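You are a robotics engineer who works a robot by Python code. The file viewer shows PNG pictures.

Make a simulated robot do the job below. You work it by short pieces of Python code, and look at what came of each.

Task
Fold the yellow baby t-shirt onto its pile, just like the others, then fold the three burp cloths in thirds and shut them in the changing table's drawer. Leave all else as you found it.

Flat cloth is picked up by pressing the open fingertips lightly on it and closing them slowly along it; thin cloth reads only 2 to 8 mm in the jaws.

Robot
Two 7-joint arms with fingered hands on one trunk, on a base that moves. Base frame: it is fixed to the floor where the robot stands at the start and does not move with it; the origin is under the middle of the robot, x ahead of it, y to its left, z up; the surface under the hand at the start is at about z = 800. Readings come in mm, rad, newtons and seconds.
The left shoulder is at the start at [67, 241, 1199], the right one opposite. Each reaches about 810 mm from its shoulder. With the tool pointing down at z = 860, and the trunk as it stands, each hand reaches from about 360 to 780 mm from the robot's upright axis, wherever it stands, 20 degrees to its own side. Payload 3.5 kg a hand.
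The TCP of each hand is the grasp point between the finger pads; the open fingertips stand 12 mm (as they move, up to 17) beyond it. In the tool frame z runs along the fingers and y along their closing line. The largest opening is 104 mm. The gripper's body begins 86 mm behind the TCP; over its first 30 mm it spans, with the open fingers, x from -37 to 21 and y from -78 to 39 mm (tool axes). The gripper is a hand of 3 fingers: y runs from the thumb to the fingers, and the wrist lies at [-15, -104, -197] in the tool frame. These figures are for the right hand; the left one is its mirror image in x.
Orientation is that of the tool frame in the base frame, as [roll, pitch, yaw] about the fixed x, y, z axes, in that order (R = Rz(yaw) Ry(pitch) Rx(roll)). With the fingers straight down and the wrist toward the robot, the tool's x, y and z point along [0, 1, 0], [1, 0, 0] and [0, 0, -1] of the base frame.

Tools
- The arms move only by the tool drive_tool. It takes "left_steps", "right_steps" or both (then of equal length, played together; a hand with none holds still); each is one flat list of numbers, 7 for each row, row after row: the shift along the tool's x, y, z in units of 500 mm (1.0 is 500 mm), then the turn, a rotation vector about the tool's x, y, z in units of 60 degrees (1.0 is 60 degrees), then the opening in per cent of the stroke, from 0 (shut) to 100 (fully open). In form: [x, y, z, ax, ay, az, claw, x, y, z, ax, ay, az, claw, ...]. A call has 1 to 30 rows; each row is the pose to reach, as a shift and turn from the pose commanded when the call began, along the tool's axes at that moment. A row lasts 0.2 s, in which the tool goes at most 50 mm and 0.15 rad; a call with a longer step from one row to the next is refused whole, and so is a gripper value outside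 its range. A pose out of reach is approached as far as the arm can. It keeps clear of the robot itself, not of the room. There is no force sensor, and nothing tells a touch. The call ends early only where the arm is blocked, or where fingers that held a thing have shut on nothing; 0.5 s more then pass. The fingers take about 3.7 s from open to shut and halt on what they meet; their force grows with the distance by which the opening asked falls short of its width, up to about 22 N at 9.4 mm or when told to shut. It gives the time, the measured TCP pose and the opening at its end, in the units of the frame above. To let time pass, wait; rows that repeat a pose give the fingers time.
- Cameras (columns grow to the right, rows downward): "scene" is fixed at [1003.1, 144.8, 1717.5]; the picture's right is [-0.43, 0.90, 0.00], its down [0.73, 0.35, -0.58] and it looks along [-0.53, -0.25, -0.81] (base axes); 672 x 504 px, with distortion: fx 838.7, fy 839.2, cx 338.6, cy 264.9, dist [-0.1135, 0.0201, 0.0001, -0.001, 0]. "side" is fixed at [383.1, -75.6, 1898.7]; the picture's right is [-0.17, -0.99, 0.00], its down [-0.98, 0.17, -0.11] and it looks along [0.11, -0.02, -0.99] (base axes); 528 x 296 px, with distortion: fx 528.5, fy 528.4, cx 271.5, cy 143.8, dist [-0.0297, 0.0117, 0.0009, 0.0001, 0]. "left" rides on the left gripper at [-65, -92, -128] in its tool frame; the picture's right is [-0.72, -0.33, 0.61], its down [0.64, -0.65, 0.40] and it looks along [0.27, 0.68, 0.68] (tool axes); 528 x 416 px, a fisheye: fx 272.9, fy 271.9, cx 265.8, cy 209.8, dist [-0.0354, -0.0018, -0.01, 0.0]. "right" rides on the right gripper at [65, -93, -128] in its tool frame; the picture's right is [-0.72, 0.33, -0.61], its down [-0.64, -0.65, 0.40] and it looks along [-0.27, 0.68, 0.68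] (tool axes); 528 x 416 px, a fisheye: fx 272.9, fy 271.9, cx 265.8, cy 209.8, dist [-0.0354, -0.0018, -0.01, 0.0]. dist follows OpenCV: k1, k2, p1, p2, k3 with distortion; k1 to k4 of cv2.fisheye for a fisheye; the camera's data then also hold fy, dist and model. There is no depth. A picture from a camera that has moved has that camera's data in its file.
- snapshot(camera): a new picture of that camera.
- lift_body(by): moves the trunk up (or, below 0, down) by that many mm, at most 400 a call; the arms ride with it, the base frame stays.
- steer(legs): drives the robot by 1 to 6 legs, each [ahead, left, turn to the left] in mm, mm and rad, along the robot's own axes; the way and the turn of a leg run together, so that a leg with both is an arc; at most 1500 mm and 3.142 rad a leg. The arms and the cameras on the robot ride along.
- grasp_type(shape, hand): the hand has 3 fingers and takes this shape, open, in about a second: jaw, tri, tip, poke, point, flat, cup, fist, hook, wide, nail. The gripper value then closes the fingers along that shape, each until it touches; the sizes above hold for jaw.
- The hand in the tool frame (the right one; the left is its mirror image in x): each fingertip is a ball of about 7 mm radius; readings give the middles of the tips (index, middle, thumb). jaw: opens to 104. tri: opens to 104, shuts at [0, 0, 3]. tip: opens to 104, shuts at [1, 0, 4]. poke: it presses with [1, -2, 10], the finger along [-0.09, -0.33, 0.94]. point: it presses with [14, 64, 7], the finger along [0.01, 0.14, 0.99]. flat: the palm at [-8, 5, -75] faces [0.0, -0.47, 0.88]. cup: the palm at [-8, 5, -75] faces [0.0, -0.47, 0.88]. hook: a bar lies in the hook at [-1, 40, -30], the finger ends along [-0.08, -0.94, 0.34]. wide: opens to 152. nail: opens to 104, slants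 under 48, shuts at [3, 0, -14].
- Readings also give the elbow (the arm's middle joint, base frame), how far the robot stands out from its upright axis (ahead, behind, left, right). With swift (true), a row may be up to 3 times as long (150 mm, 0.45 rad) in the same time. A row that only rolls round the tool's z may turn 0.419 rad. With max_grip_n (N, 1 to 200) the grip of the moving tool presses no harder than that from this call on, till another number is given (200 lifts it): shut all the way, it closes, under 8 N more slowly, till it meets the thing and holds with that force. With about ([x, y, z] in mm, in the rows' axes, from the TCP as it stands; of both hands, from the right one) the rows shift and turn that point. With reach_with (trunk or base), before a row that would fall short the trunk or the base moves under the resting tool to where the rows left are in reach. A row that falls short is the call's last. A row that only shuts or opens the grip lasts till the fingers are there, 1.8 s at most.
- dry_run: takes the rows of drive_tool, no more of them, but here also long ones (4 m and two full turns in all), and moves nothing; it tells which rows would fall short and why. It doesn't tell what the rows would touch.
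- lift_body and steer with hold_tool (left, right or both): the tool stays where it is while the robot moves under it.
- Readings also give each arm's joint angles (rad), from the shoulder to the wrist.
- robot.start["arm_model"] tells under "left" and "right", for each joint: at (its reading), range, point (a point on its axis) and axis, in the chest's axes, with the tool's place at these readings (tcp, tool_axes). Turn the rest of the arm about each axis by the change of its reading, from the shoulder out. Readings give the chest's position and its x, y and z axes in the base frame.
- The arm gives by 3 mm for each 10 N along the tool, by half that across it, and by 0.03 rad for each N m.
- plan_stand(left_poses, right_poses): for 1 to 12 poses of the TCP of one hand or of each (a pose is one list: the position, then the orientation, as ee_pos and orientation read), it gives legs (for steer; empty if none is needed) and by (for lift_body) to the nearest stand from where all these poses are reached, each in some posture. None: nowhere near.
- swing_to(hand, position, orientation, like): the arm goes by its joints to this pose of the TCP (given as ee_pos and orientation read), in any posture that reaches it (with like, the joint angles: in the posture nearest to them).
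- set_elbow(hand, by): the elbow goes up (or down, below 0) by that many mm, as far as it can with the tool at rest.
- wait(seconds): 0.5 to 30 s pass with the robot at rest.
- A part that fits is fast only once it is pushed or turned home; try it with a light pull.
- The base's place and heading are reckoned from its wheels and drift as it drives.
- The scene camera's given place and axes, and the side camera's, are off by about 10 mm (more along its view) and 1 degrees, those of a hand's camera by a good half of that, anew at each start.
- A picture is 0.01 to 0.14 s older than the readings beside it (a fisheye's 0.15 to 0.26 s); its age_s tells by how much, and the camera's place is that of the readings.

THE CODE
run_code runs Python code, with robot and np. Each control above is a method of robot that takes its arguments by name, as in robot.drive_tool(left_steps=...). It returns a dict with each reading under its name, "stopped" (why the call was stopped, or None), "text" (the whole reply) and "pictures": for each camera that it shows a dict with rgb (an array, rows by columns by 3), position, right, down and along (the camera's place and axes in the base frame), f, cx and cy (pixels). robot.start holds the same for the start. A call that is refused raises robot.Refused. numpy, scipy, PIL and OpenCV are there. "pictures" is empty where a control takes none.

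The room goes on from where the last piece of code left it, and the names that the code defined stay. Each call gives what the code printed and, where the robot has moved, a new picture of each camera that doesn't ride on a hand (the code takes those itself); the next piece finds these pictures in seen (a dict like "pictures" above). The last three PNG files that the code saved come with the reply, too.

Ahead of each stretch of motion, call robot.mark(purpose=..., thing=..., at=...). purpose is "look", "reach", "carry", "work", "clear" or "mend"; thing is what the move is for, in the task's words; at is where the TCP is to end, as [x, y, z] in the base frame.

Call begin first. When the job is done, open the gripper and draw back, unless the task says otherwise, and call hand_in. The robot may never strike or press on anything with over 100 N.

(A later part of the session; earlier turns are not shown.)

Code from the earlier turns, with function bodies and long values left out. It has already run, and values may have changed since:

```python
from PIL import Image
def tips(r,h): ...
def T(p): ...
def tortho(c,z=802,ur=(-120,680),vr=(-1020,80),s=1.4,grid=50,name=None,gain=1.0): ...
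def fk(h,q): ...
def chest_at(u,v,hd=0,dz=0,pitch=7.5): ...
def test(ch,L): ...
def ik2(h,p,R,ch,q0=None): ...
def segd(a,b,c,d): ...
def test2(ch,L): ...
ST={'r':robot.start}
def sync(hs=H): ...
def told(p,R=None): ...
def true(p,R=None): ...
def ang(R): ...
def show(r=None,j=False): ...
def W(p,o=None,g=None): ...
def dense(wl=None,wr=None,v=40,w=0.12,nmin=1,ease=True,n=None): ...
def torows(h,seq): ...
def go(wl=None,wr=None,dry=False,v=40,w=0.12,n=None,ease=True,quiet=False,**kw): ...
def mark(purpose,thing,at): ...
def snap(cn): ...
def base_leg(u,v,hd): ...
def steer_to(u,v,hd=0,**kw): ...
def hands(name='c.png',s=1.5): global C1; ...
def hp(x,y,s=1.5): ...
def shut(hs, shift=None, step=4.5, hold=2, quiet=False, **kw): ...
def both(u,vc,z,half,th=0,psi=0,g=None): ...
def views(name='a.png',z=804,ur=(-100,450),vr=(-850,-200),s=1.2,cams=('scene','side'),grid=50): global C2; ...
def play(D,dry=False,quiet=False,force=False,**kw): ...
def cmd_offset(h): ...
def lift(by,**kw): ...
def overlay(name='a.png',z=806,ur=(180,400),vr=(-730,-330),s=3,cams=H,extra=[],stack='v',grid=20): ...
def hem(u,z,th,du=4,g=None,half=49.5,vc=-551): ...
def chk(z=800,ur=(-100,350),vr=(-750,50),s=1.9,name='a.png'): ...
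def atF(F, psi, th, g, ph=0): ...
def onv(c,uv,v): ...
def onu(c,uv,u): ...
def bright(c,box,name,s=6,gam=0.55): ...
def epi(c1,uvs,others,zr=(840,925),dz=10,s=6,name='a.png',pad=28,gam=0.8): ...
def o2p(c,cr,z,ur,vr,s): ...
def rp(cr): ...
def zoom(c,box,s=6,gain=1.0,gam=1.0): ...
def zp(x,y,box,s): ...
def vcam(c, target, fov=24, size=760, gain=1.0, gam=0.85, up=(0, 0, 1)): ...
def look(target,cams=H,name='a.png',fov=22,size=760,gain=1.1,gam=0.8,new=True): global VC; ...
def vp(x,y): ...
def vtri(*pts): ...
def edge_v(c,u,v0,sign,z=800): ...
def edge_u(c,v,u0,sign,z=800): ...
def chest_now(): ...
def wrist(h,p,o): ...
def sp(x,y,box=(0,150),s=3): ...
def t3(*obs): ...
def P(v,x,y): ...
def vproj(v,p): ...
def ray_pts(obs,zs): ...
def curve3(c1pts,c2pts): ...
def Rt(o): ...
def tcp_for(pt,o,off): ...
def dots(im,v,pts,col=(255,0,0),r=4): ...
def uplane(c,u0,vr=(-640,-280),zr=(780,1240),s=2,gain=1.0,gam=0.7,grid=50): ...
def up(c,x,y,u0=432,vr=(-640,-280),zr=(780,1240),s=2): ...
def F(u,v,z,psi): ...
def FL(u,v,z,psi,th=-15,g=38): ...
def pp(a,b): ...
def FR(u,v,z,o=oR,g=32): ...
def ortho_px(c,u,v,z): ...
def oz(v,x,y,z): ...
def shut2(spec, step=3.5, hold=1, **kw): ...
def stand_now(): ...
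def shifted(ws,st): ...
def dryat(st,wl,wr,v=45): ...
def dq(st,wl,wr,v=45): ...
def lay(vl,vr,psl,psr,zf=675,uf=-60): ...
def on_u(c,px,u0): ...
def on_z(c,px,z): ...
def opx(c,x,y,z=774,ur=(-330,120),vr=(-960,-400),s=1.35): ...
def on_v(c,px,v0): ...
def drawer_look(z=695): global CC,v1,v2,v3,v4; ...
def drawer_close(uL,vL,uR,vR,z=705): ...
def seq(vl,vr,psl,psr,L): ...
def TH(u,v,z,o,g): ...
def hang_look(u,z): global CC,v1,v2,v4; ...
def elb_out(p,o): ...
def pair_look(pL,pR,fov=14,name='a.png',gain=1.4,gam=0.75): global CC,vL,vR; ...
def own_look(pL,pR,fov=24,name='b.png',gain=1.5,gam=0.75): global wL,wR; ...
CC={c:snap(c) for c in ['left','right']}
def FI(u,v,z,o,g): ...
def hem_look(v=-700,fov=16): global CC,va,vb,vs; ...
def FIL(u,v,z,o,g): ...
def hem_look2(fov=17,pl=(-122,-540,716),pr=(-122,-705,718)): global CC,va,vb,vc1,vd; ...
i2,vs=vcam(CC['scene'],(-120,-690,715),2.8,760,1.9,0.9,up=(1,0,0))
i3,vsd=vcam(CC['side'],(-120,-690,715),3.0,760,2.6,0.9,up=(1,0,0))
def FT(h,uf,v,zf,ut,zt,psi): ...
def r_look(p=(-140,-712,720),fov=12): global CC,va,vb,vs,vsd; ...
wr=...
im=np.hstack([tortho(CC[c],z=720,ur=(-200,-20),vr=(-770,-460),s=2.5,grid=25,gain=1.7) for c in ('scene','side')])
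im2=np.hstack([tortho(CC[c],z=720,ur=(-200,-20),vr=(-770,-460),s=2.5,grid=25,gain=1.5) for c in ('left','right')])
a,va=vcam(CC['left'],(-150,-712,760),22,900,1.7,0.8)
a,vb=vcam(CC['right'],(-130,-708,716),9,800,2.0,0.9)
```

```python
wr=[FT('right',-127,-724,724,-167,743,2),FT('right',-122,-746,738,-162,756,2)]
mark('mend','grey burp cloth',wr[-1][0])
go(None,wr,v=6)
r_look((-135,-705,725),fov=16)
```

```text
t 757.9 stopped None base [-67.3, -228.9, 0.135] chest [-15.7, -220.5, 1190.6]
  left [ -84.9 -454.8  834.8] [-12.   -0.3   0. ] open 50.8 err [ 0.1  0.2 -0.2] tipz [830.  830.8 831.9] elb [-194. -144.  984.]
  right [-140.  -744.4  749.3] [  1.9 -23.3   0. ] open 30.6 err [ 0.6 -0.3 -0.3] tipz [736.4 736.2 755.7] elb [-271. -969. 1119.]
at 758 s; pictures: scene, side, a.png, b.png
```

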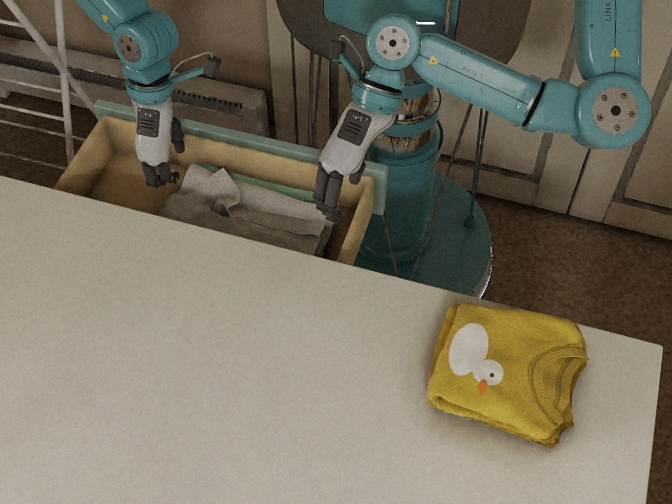

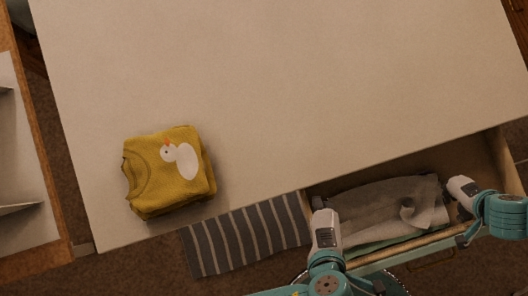

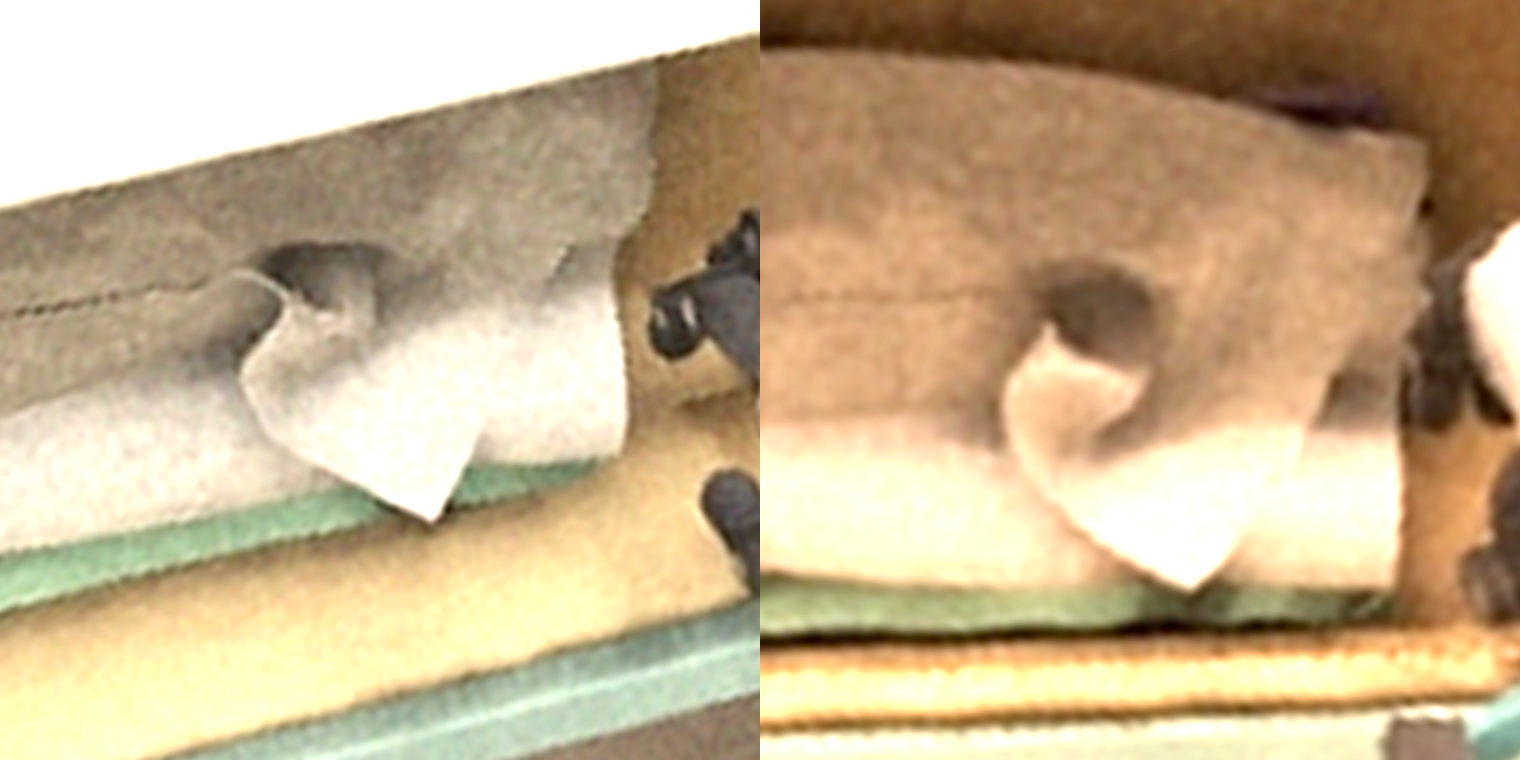

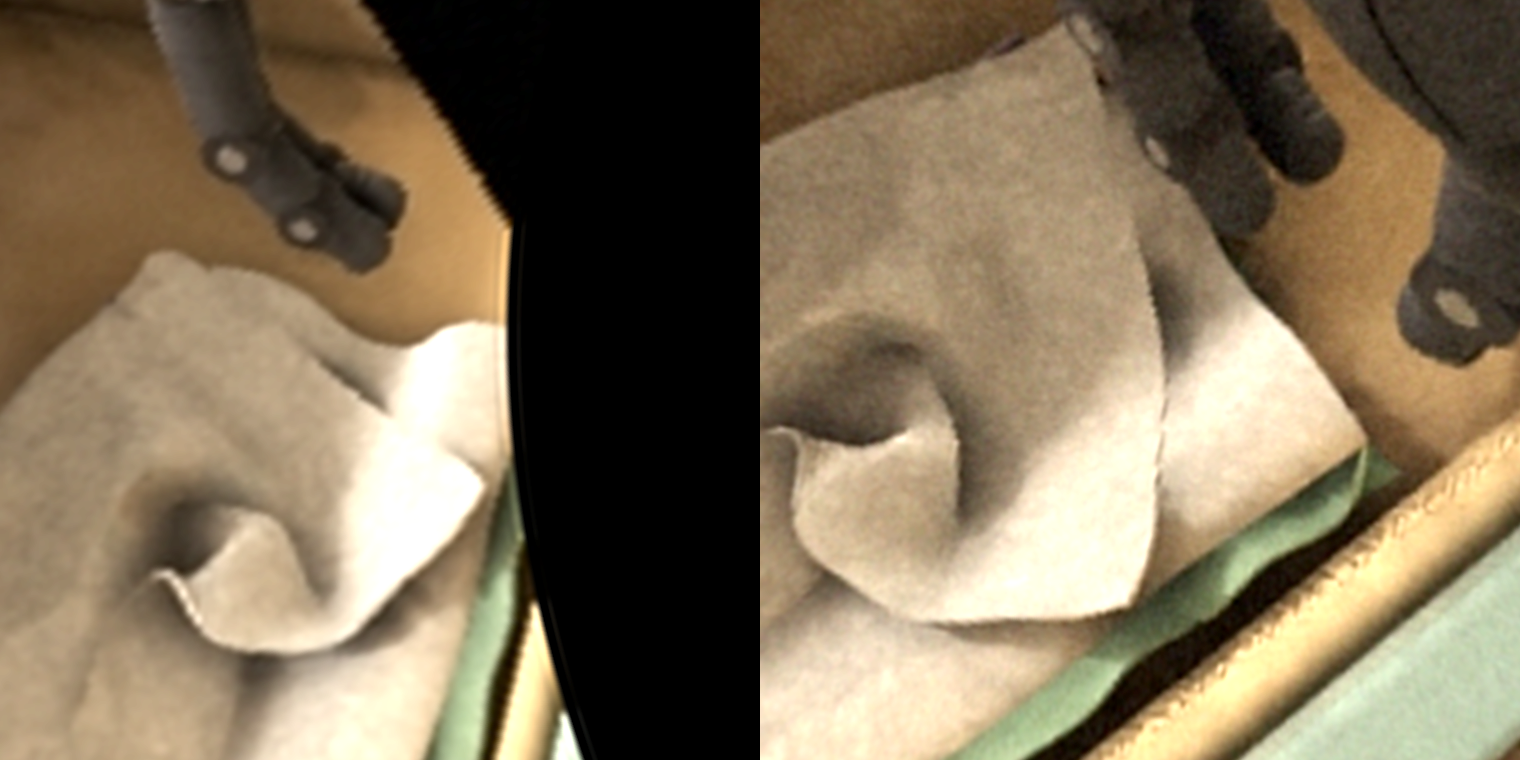

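```python
def edge3(vA,ptsA,vB,ptsB):
    # points of polyline A intersected with polyline B (best ray match)
    out=[]
    pb=np.array(ptsB,float); s=np.linspace(0,len(pb)-1,120); q=np.c_[np.interp(s,range(len(pb)),pb[:,0]),np.interp(s,range(len(pb)),pb[:,1])]
    for a in ptsA:
        best=min((t3(P(vA,*a),P(vB,*b)) for b in q),key=lambda r:np.abs(r[1]).sum())
        out.append((best[0],round(float(np.abs(best[1]).sum()),1)))
    return out
for r in edge3(va,[(310,352),(350,385),(390,415),(440,445),(484,484)],vb,[(365,190),(378,240),(395,300),(405,370),(400,460),(392,540),(375,605)]): print(r)
print('corner',t3(P(vs,433,521),P(vsd,432,592),P(va,484,484),P(vb,375,605)))
print('valley end',t3(P(va,405,346),P(vb,490,285)),t3(P(va,405,346),P(vs,614,275)))
print('nose R',t3(P(vb,605,445),P(vs,622,455),P(vsd,635,585)))
```

```text
(array([-110.3, -724.4,  708.3]), 0.4)
(array([-123.1, -718.7,  705.1]), 0.4)
(array([-136. , -710.3,  706.7]), 0.5)
(array([-152.5, -695.6,  717.3]), 0.1)
(array([-166.1, -680.8,  725.2]), 0.1)
corner (array([-167.3, -677.9,  729.2]), [[-0.5, 0.3], [0.3, -0.1], [0.5, 0.2], [-1.7, -1.6]])
valley end (array([-129.8, -740.7,  700.7]), [[-1.3, -0.9], [-1.7, 2.1]]) (array([-131.4, -741.1,  698.7]), [[-0.3, 0.5], [-0.4, -0.4]])
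nose R (array([-169. , -732. ,  721.1]), [[1.0, -0.7], [0.4, 0.2], [0.3, 0.3]])
at 758 s; pictures: none, as the robot has not moved
```

```python
o=(86,12)
wr=[W((-132,-725,772),(40,-8),32),W((-147,-688,762),o,32),TH(-153,-708,730,o,32),TH(-153,-708,714,o,32)]
print([np.round(w[0]) for w in wr],[elb_out(w[0],w[1]) for w in wr]); print(dq(stand_now(),None,wr))
mark('mend','grey burp cloth',wr[-1][0])
go(None,wr,v=[14,14,9,5])
r_look((-152,-685,720),fov=12)
print(np.round(T(true(tips(ST['r'],'right'))),1))
```

```text
[array([-132., -725.,  772.]), array([-147., -688.,  762.]), array([-151., -685.,  737.]), array([-151., -685.,  721.])] [array([-322., -987., 1113.]), array([-311., -980., 1099.]), array([-308., -974., 1085.]), array([-305., -969., 1076.])]
OK
t 762.4 stopped None base [-67.3, -228.9, 0.135] chest [-15.6, -220.5, 1190.6]
  left [ -84.6 -454.7  834.7] [-12.   -0.3   0. ] open 50.8 err [ 0.4  0.3 -0.3] tipz [829.9 830.7 831.8] elb [-194. -143.  984.]
  right [-151.2 -685.1  721.3] [86.2 12.2  0. ] open 32.0 err [ 0.2  0.3 -0.2] tipz [721.7 722.2 713.7] elb [-289. -968. 1089.]
[[-155.2 -660.7  721.7]
 [-138.9 -662.6  722.2]
 [-152.5 -706.7  713.7]]
at 762 s; pictures: scene, side, a.png, b.png
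```

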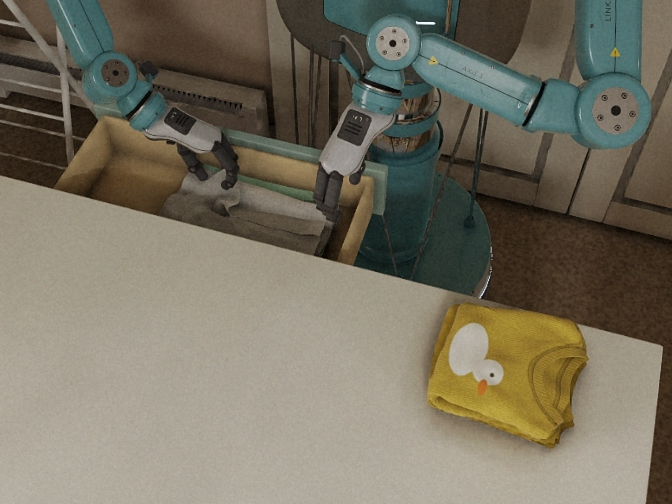

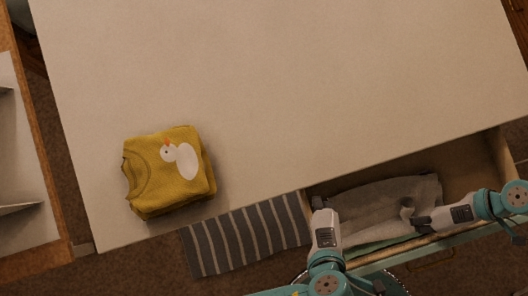

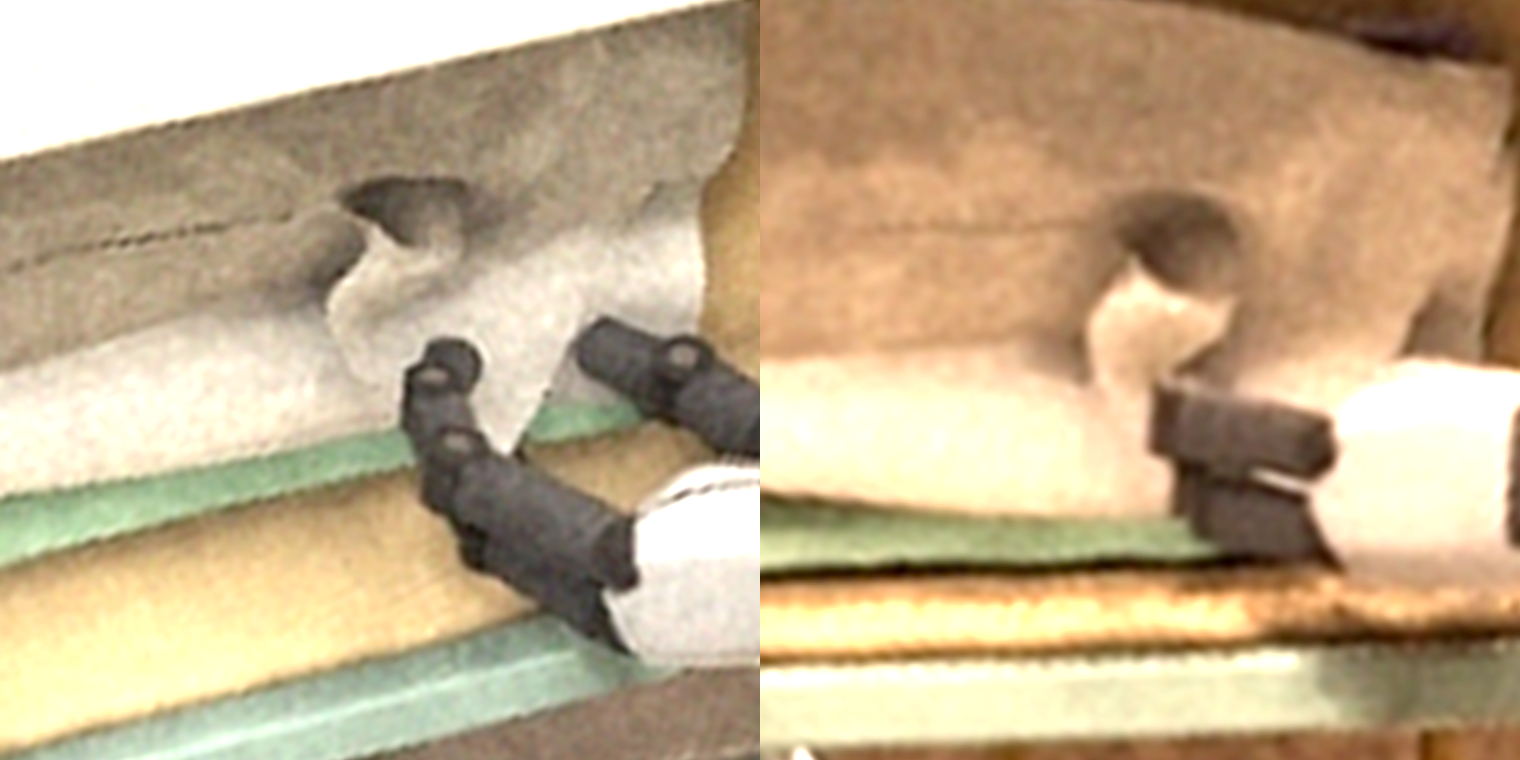

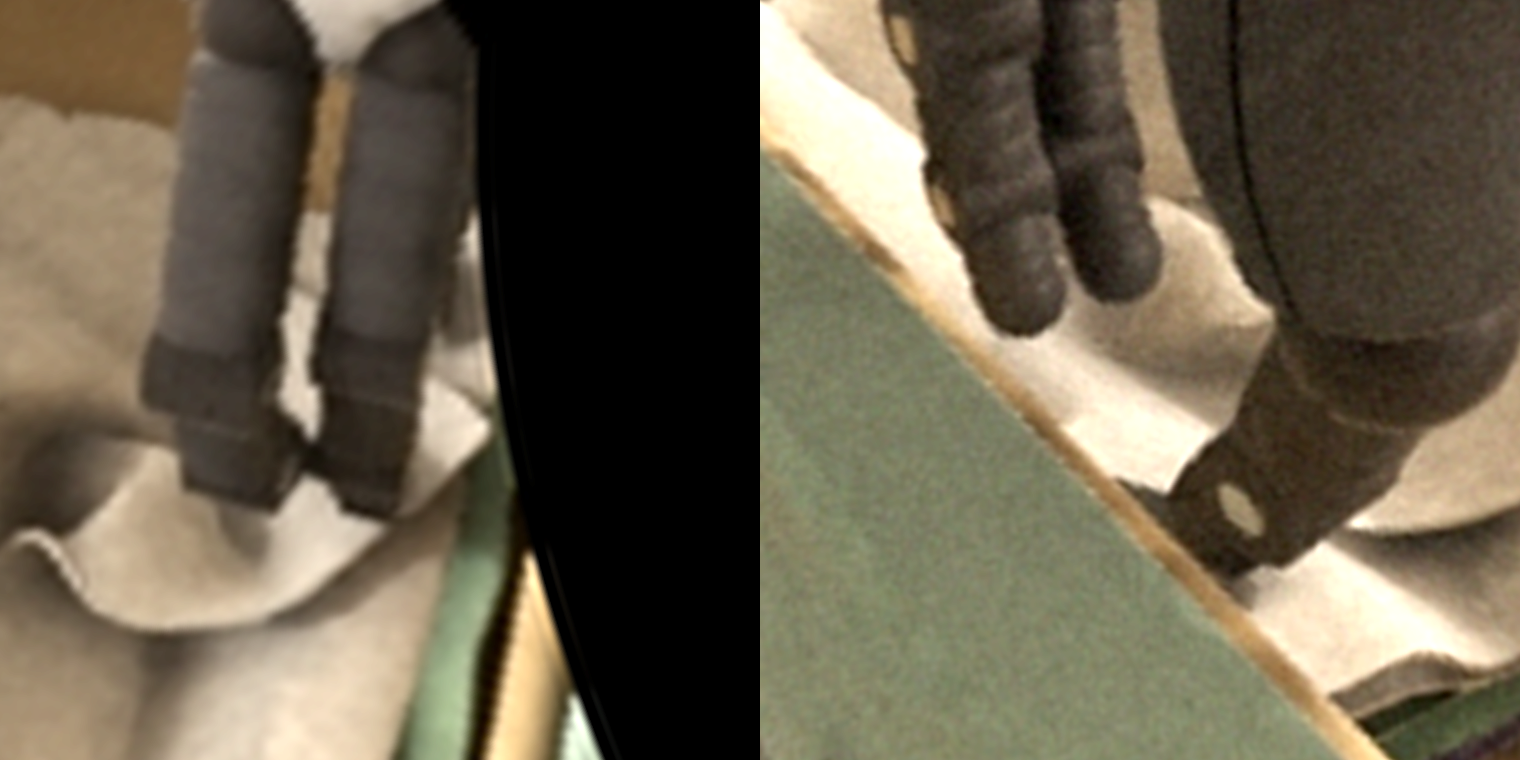

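```python
o=(86,14)
wr=[TH(-153,-707,710.5,o,30),TH(-152,-691,711,o,22)]
mark('mend','grey burp cloth',wr[-1][0])
go(None,wr,v=[3,3])
r_look((-152,-680,720),fov=12)
```

```text
t 764.6 stopped None base [-67.3, -228.9, 0.135] chest [-15.9, -220.5, 1191.4]
  left [ -84.6 -454.7  834.7] [-12.   -0.3   0. ] open 50.8 err [ 0.4  0.3 -0.3] tipz [829.9 830.7 831.8] elb [-194. -143.  984.]
  right [-150.6 -673.2  717.8] [86.1 14.1  0.2] open 22.8 err [ 0.2  0.4 -0.2] tipz [718.3 718.9 712.1] elb [-284. -963. 1082.]
at 765 s; pictures: scene, side, a.png, b.png
```

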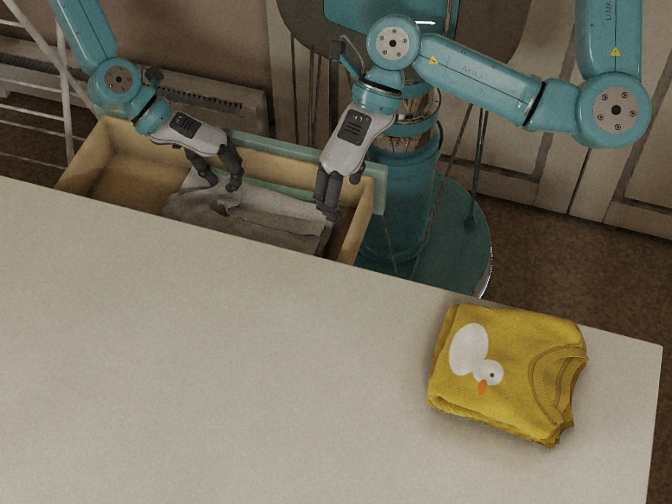

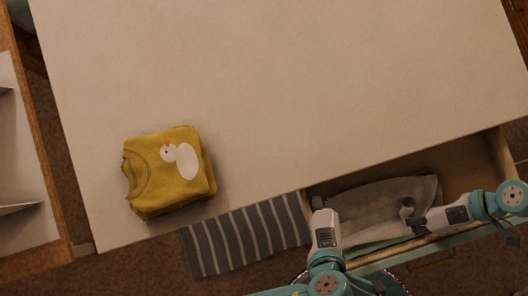

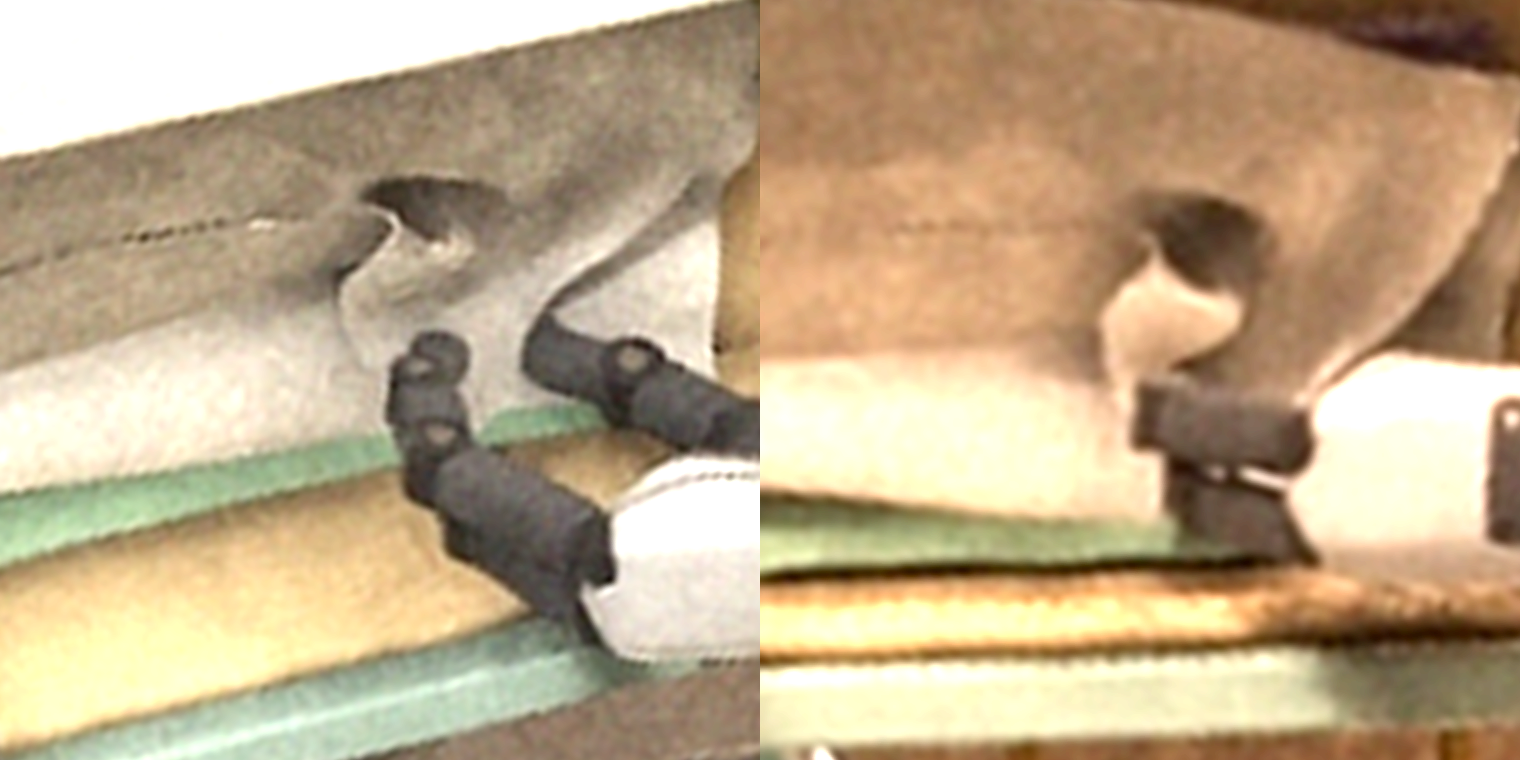

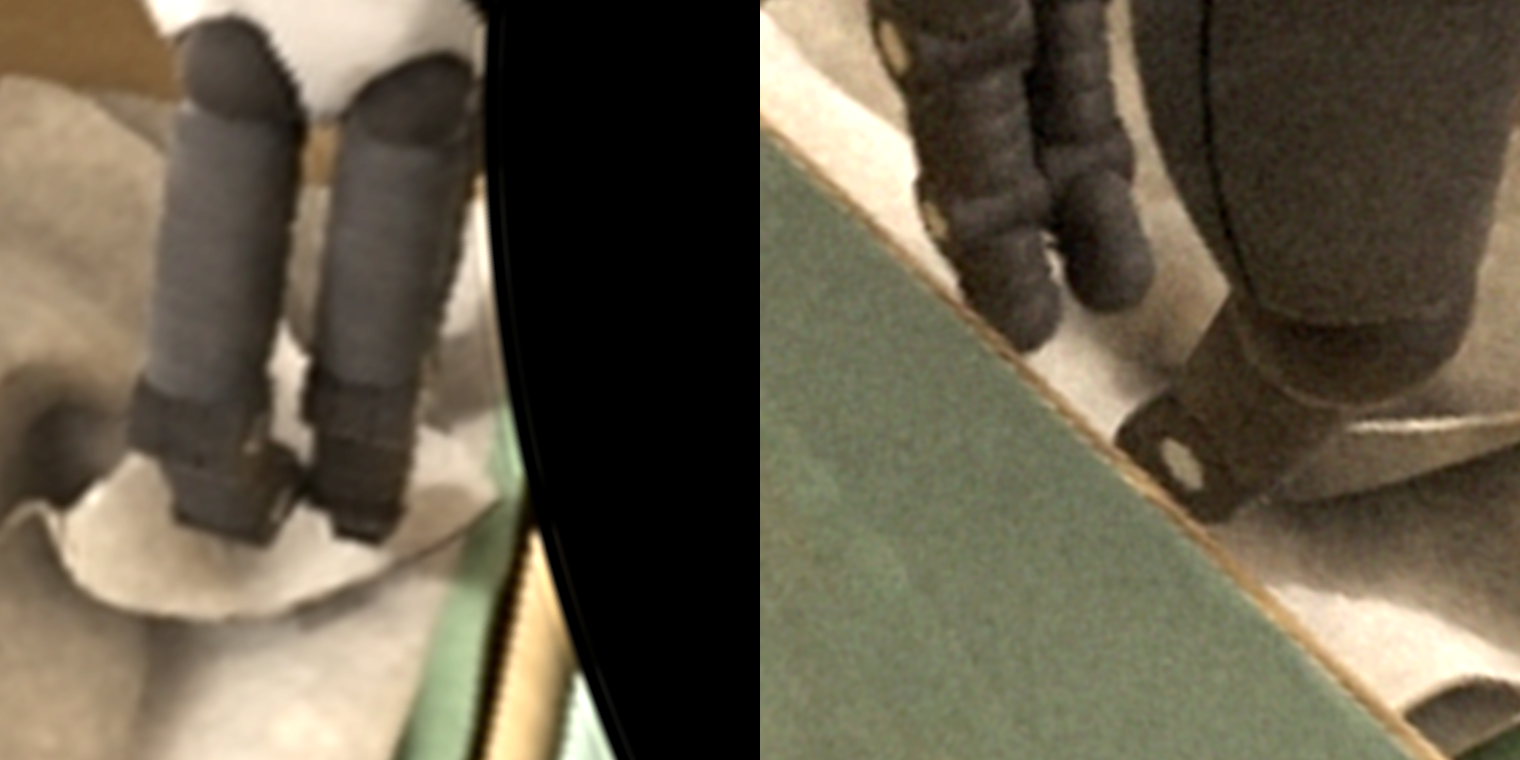

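```python
mark('mend','grey burp cloth',(-146,-672,713))
go(None,[W((-148,-672,713),(86,6),22)],v=3,quiet=True)
shut(['right'],shift={'right':(2,0,0)},step=3,hold=1)
go(None,[W((-145,-680,733),(86,10),0)],v=6)
r_look((-145,-680,722),fov=14)
```

```text
t 767.6 stopped None base [-67.3, -228.9, 0.135] chest [-15.9, -220.5, 1191.4]
  left [ -84.6 -454.7  834.7] [-12.   -0.3   0. ] open 50.8 err [ 0.4  0.3 -0.3] tipz [829.9 830.7 831.8] elb [-194. -143.  984.]
  right [-145.4 -672.3  712.7] [86.2  6.2 -0.1] open 0.0 err [ 0.6 -0.3 -0.3] tipz [707.9 709.4 708.7] elb [-255. -954. 1099.]
t 769.1 stopped None base [-67.3, -228.9, 0.135] chest [-15.9, -220.4, 1191.4]
  left [ -84.6 -454.6  834.7] [-12.   -0.3   0. ] open 50.8 err [ 0.4  0.4 -0.3] tipz [829.9 830.7 831.8] elb [-194. -143.  984.]
  right [-144.4 -679.9  732.6] [86.1 10.1  0. ] open 0.0 err [ 0.6  0.1 -0.4] tipz [729.4 728.  730.5] elb [-277. -967. 1101.]
at 769 s; pictures: scene, side, a.png, b.png
```

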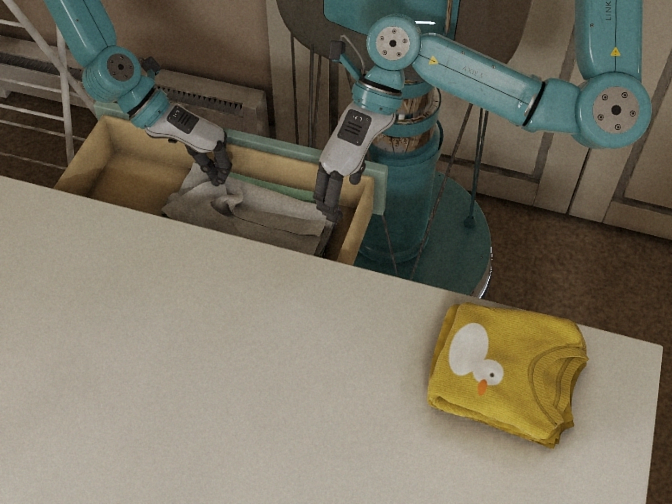

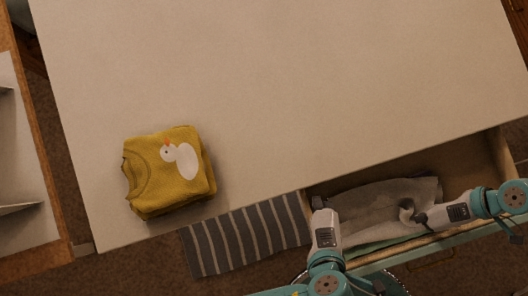

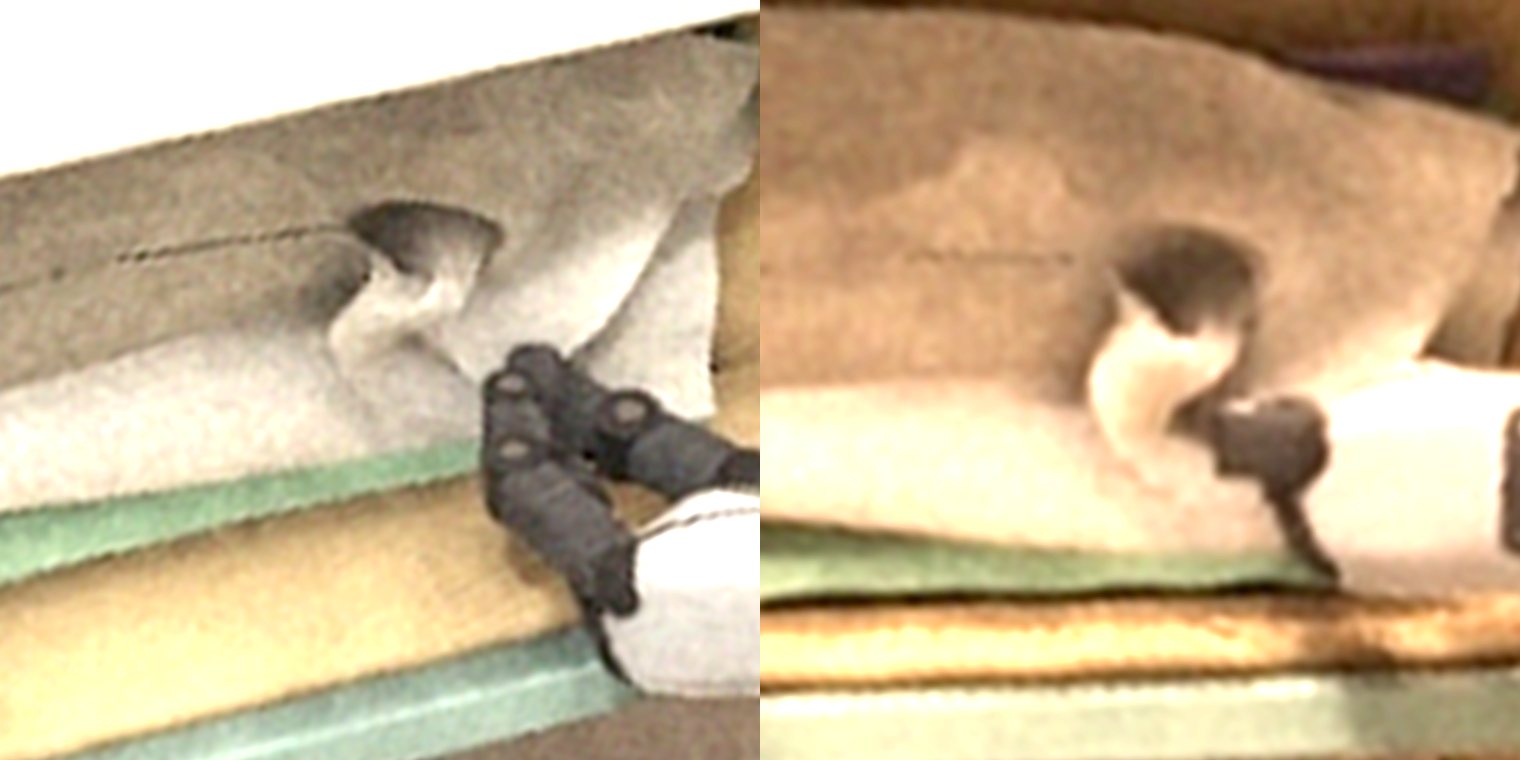

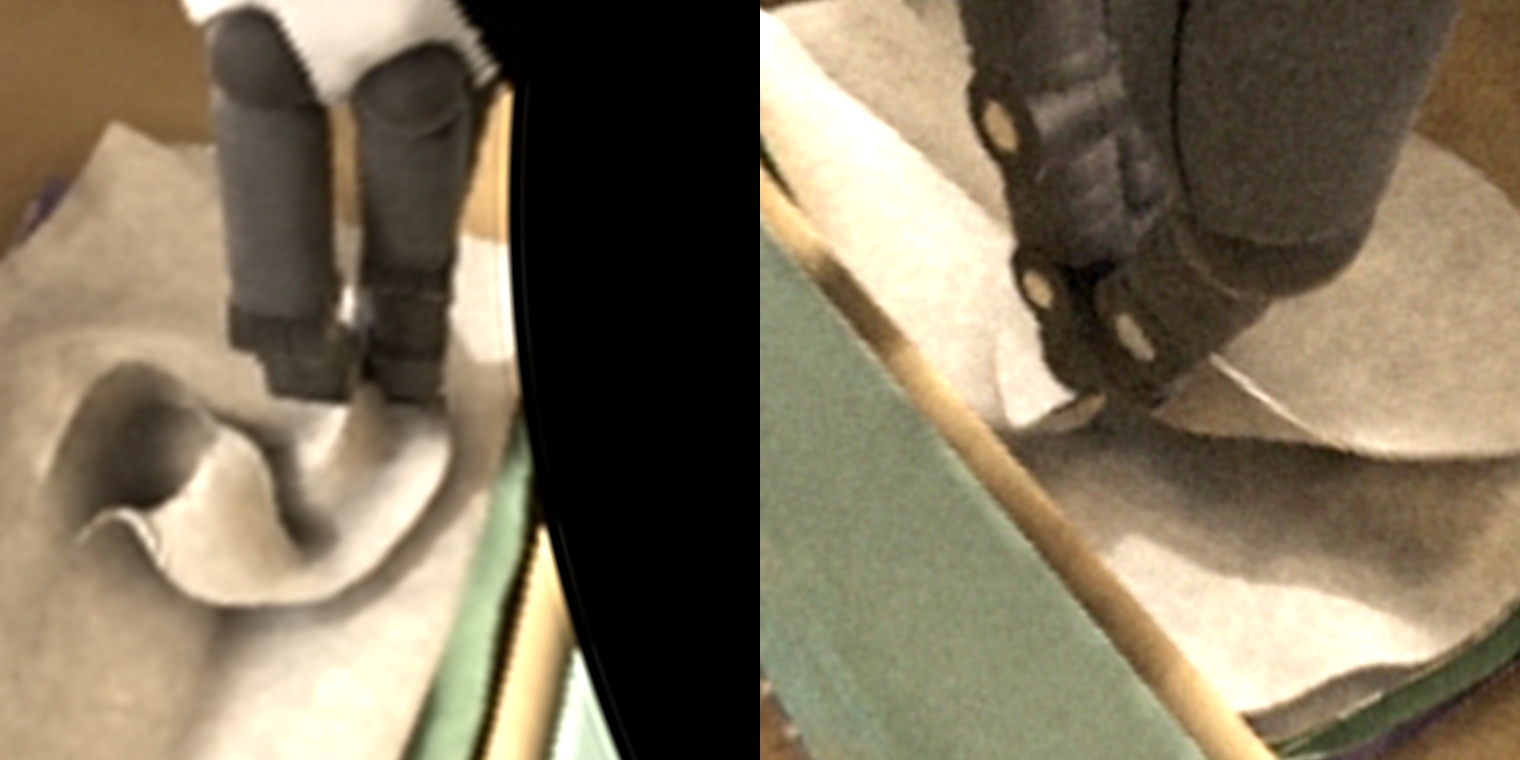

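```python
wr=[W((-130,-708,748),(86,16),0),W((-114,-734,760),(86,22),0)]
print([elb_out(w[0],w[1]) for w in wr]); print(dq(stand_now(),None,wr))
mark('mend','grey burp cloth',wr[-1][0])
go(None,wr,v=6)
def f_look(p=(-115,-630,725),z=712):
    global CC,va,vb,vs,vsd
    CC={c:snap(c) for c in ['left','right','scene','side']}
    i2,vs=vcam(CC['scene'],(-110,-620,720),6.6,760,1.8,0.9,up=(1,0,0))
    i3,vsd=vcam(CC['side'],(-110,-620,720),7.4,760,2.3,0.9,up=(1,0,0))
    Image.fromarray(np.hstack([i2,i3])).save('a.png')
    a,va=vcam(CC['left'],p,27,760,1.6,0.9); b,vb=vcam(CC['right'],p,30,760,1.7,0.9)
    Image.fromarray(np.hstack([a,b])).save('b.png')
f_look()
```

```text
[array([-306., -975., 1091.]), array([-305., -975., 1093.])]
OK
t 772.7 stopped None base [-67.3, -228.9, 0.135] chest [-15.5, -220.5, 1190.4]
  left [ -84.5 -454.7  834.7] [-12.   -0.3   0. ] open 50.8 err [ 0.5  0.3 -0.3] tipz [829.9 830.7 831.8] elb [-193. -143.  984.]
  right [-113.8 -733.8  759.1] [86.2 22.  -0.2] open 0.0 err [ 0.2  0.2 -0.9] tipz [756.3 755.9 756.1] elb [-310. -975. 1087.]
at 773 s; pictures: scene, side, a.png, b.png
```

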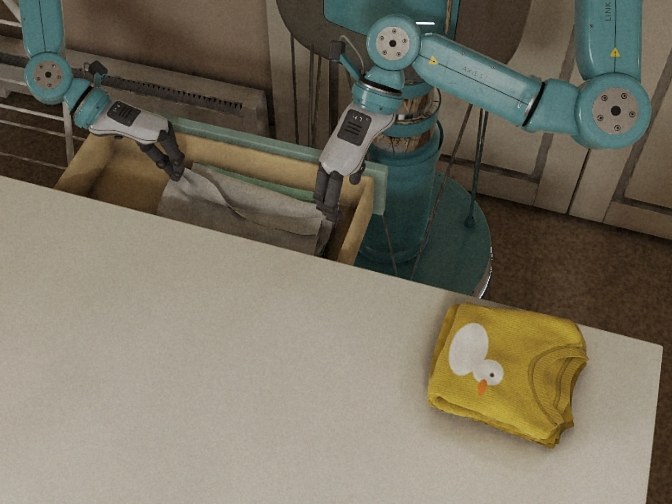

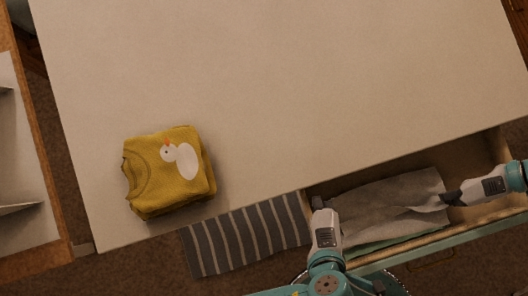

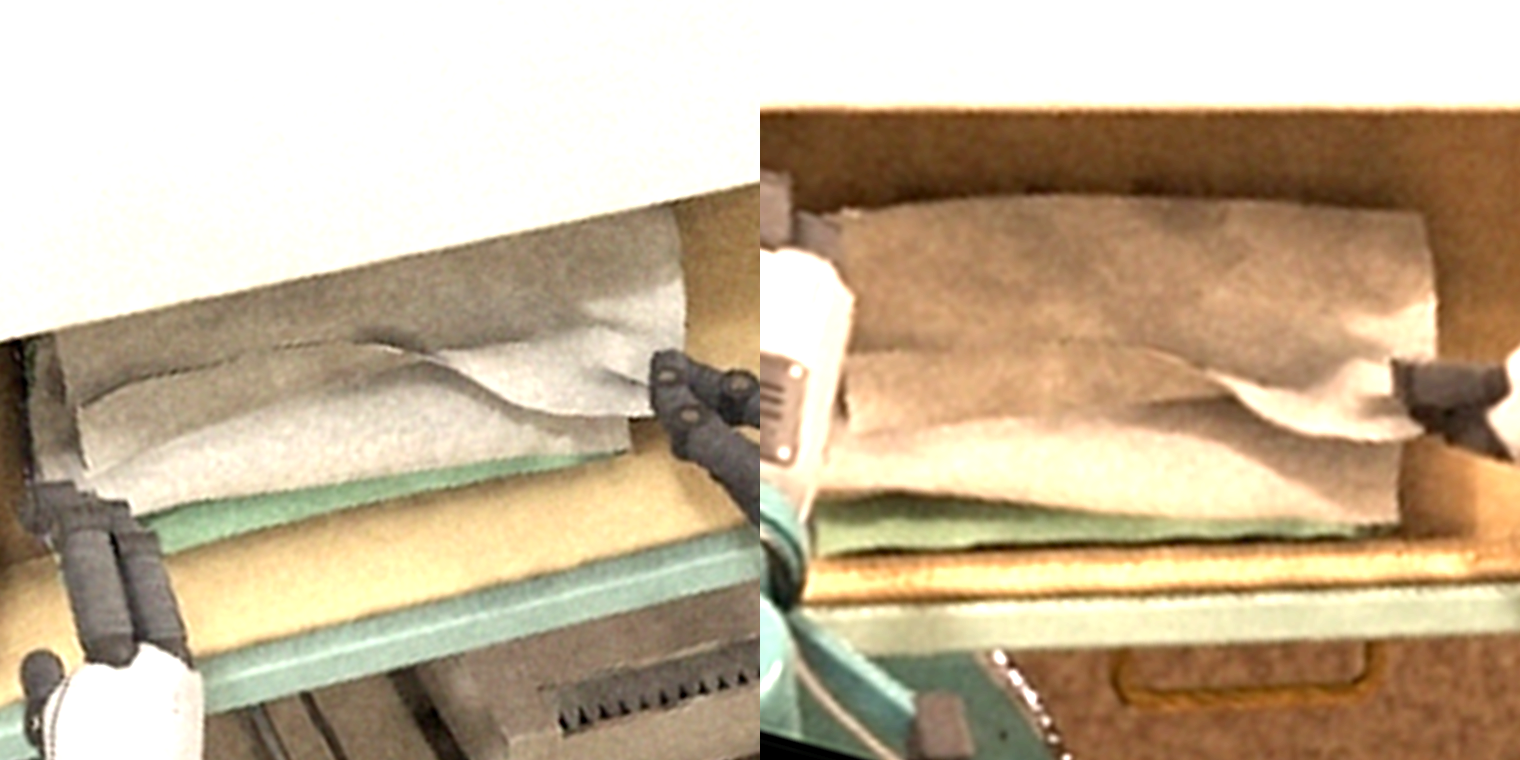

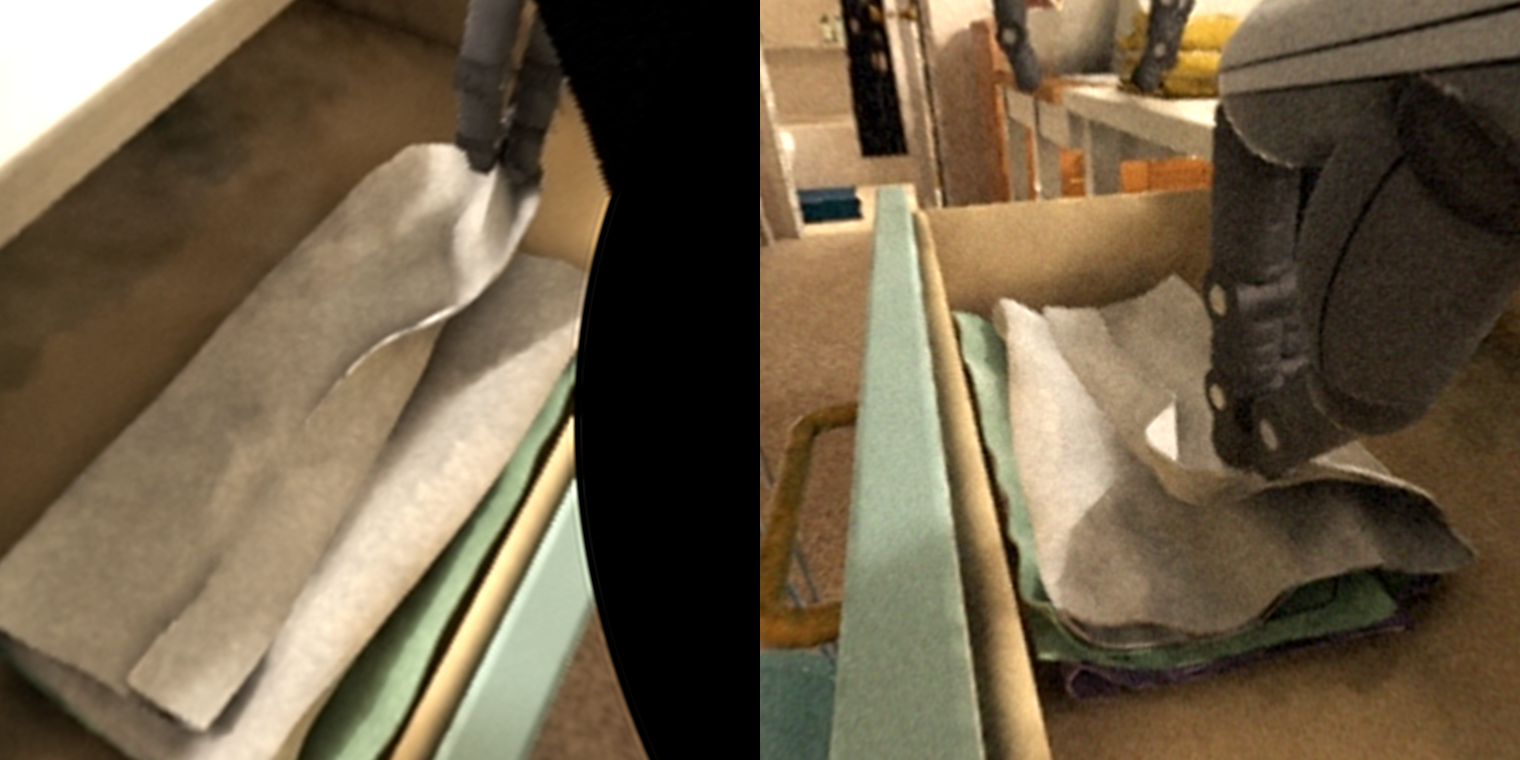

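```python
sc=[(80,408),(100,393),(150,378),(220,362),(290,346),(350,342),(400,349),(440,362),(480,388),(520,408),(570,415),(640,414)]
for r in edge3(va,[(128,682),(160,632),(205,578),(305,422),(345,377),(385,342),(430,322),(470,302),(510,255)],vs,sc): print(r)
print('corner L',t3(P(va,128,682),P(vs,80,408)),'roll L',t3(P(va,207,728),P(vs,88,475)))
print('far L',t3(P(vb,415,273),P(va,0,630)))
```

```text
(array([ -99.8, -500.1,  710. ]), 0.9)
(array([ -96.9, -517.4,  705.8]), 0.4)
(array([ -97.5, -539.6,  703.2]), 0.2)
(array([ -95. , -606.6,  709.9]), 0.7)
(array([ -99.7, -629.4,  716.5]), 0.8)
(array([-107.5, -646.8,  724.5]), 0.5)
(array([-119.3, -661.1,  728.9]), 0.3)
(array([-129. , -674.8,  732.2]), 0.9)
(array([-133.8, -699. ,  739.3]), 0.3)
corner L (array([ -99.8, -500.1,  710. ]), [[0.2, -0.4], [0.3, 0.0]]) roll L (array([-130.3, -501.6,  712.3]), [[-0.1, 0.2], [-0.1, -0.0]])
far L (array([ -51.4, -491.8,  719.1]), [[-3.8, -1.3], [-3.6, -4.6]])
at 773 s; pictures: none, as the robot has not moved
```

```python
def FL(u,v,z,psi=-33,th=-25,g=30): return FIL(u,v,z,(psi,th),g)
wl=[W((-100,-560,800),(-24,-14),40),FL(-100,-648,752),FL(-101,-654,721),FL(-111,-645,718),FL(-117,-620,711.5),FL(-120,-595,707)]
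print([np.round(w[0]) for w in wl]); print(dq(stand_now(),wl+[FL(-122,-520,705.5)],None))
```

```text
[array([-100., -560.,  800.]), array([-117., -640.,  764.]), array([-118., -646.,  733.]), array([-128., -637.,  730.]), array([-134., -612.,  724.]), array([-137., -587.,  719.])]
OK
at 773 s; pictures: scene, side
```

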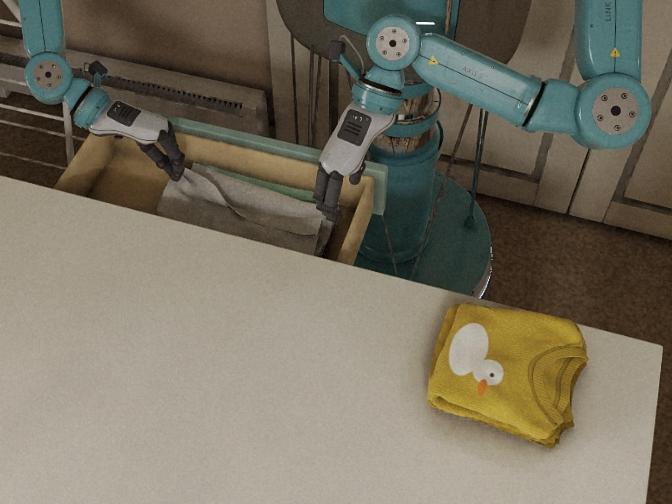

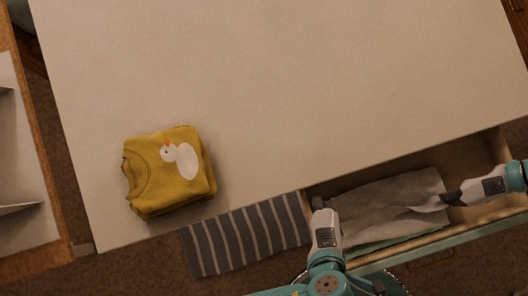

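```python
mark('mend','grey burp cloth',wl[-1][0])
go(wl,None,v=[28,20,8,5,6,6])
def l_look(p,fov=15):
    global CC,va,vb,vs,vsd
    CC={c:snap(c) for c in ['left','right','scene','side']}
    i2,vs=vcam(CC['scene'],(-110,-620,720),6.6,760,1.8,0.9,up=(1,0,0))
    i3,vsd=vcam(CC['side'],(-110,-620,720),7.4,760,2.3,0.9,up=(1,0,0))
    Image.fromarray(np.hstack([i2,i3])).save('a.png')
    a,va=vcam(CC['left'],p,fov+7,760,1.7,0.9); b,vb=vcam(CC['right'],p,fov,760,1.7,0.9)
    Image.fromarray(np.hstack([a,b])).save('b.png')
l_look((-125,-590,715))
```

```text
t 778.0 stopped None base [-67.3, -228.9, 0.135] chest [-15.7, -220.4, 1190.7]
  left [-136.5 -586.7  719. ] [-32.6 -25.1   0.1] open 29.4 err [ 0.3  0.4 -0.5] tipz [706.  706.  726.4] elb [-182. -297.  992.]
  right [-113.6 -734.   759.5] [86.1 22.  -0.2] open 0.0 err [ 0.4 -0.  -0.5] tipz [756.7 756.3 756.5] elb [-310. -975. 1087.]
at 778 s; pictures: scene, side, a.png, b.png
```

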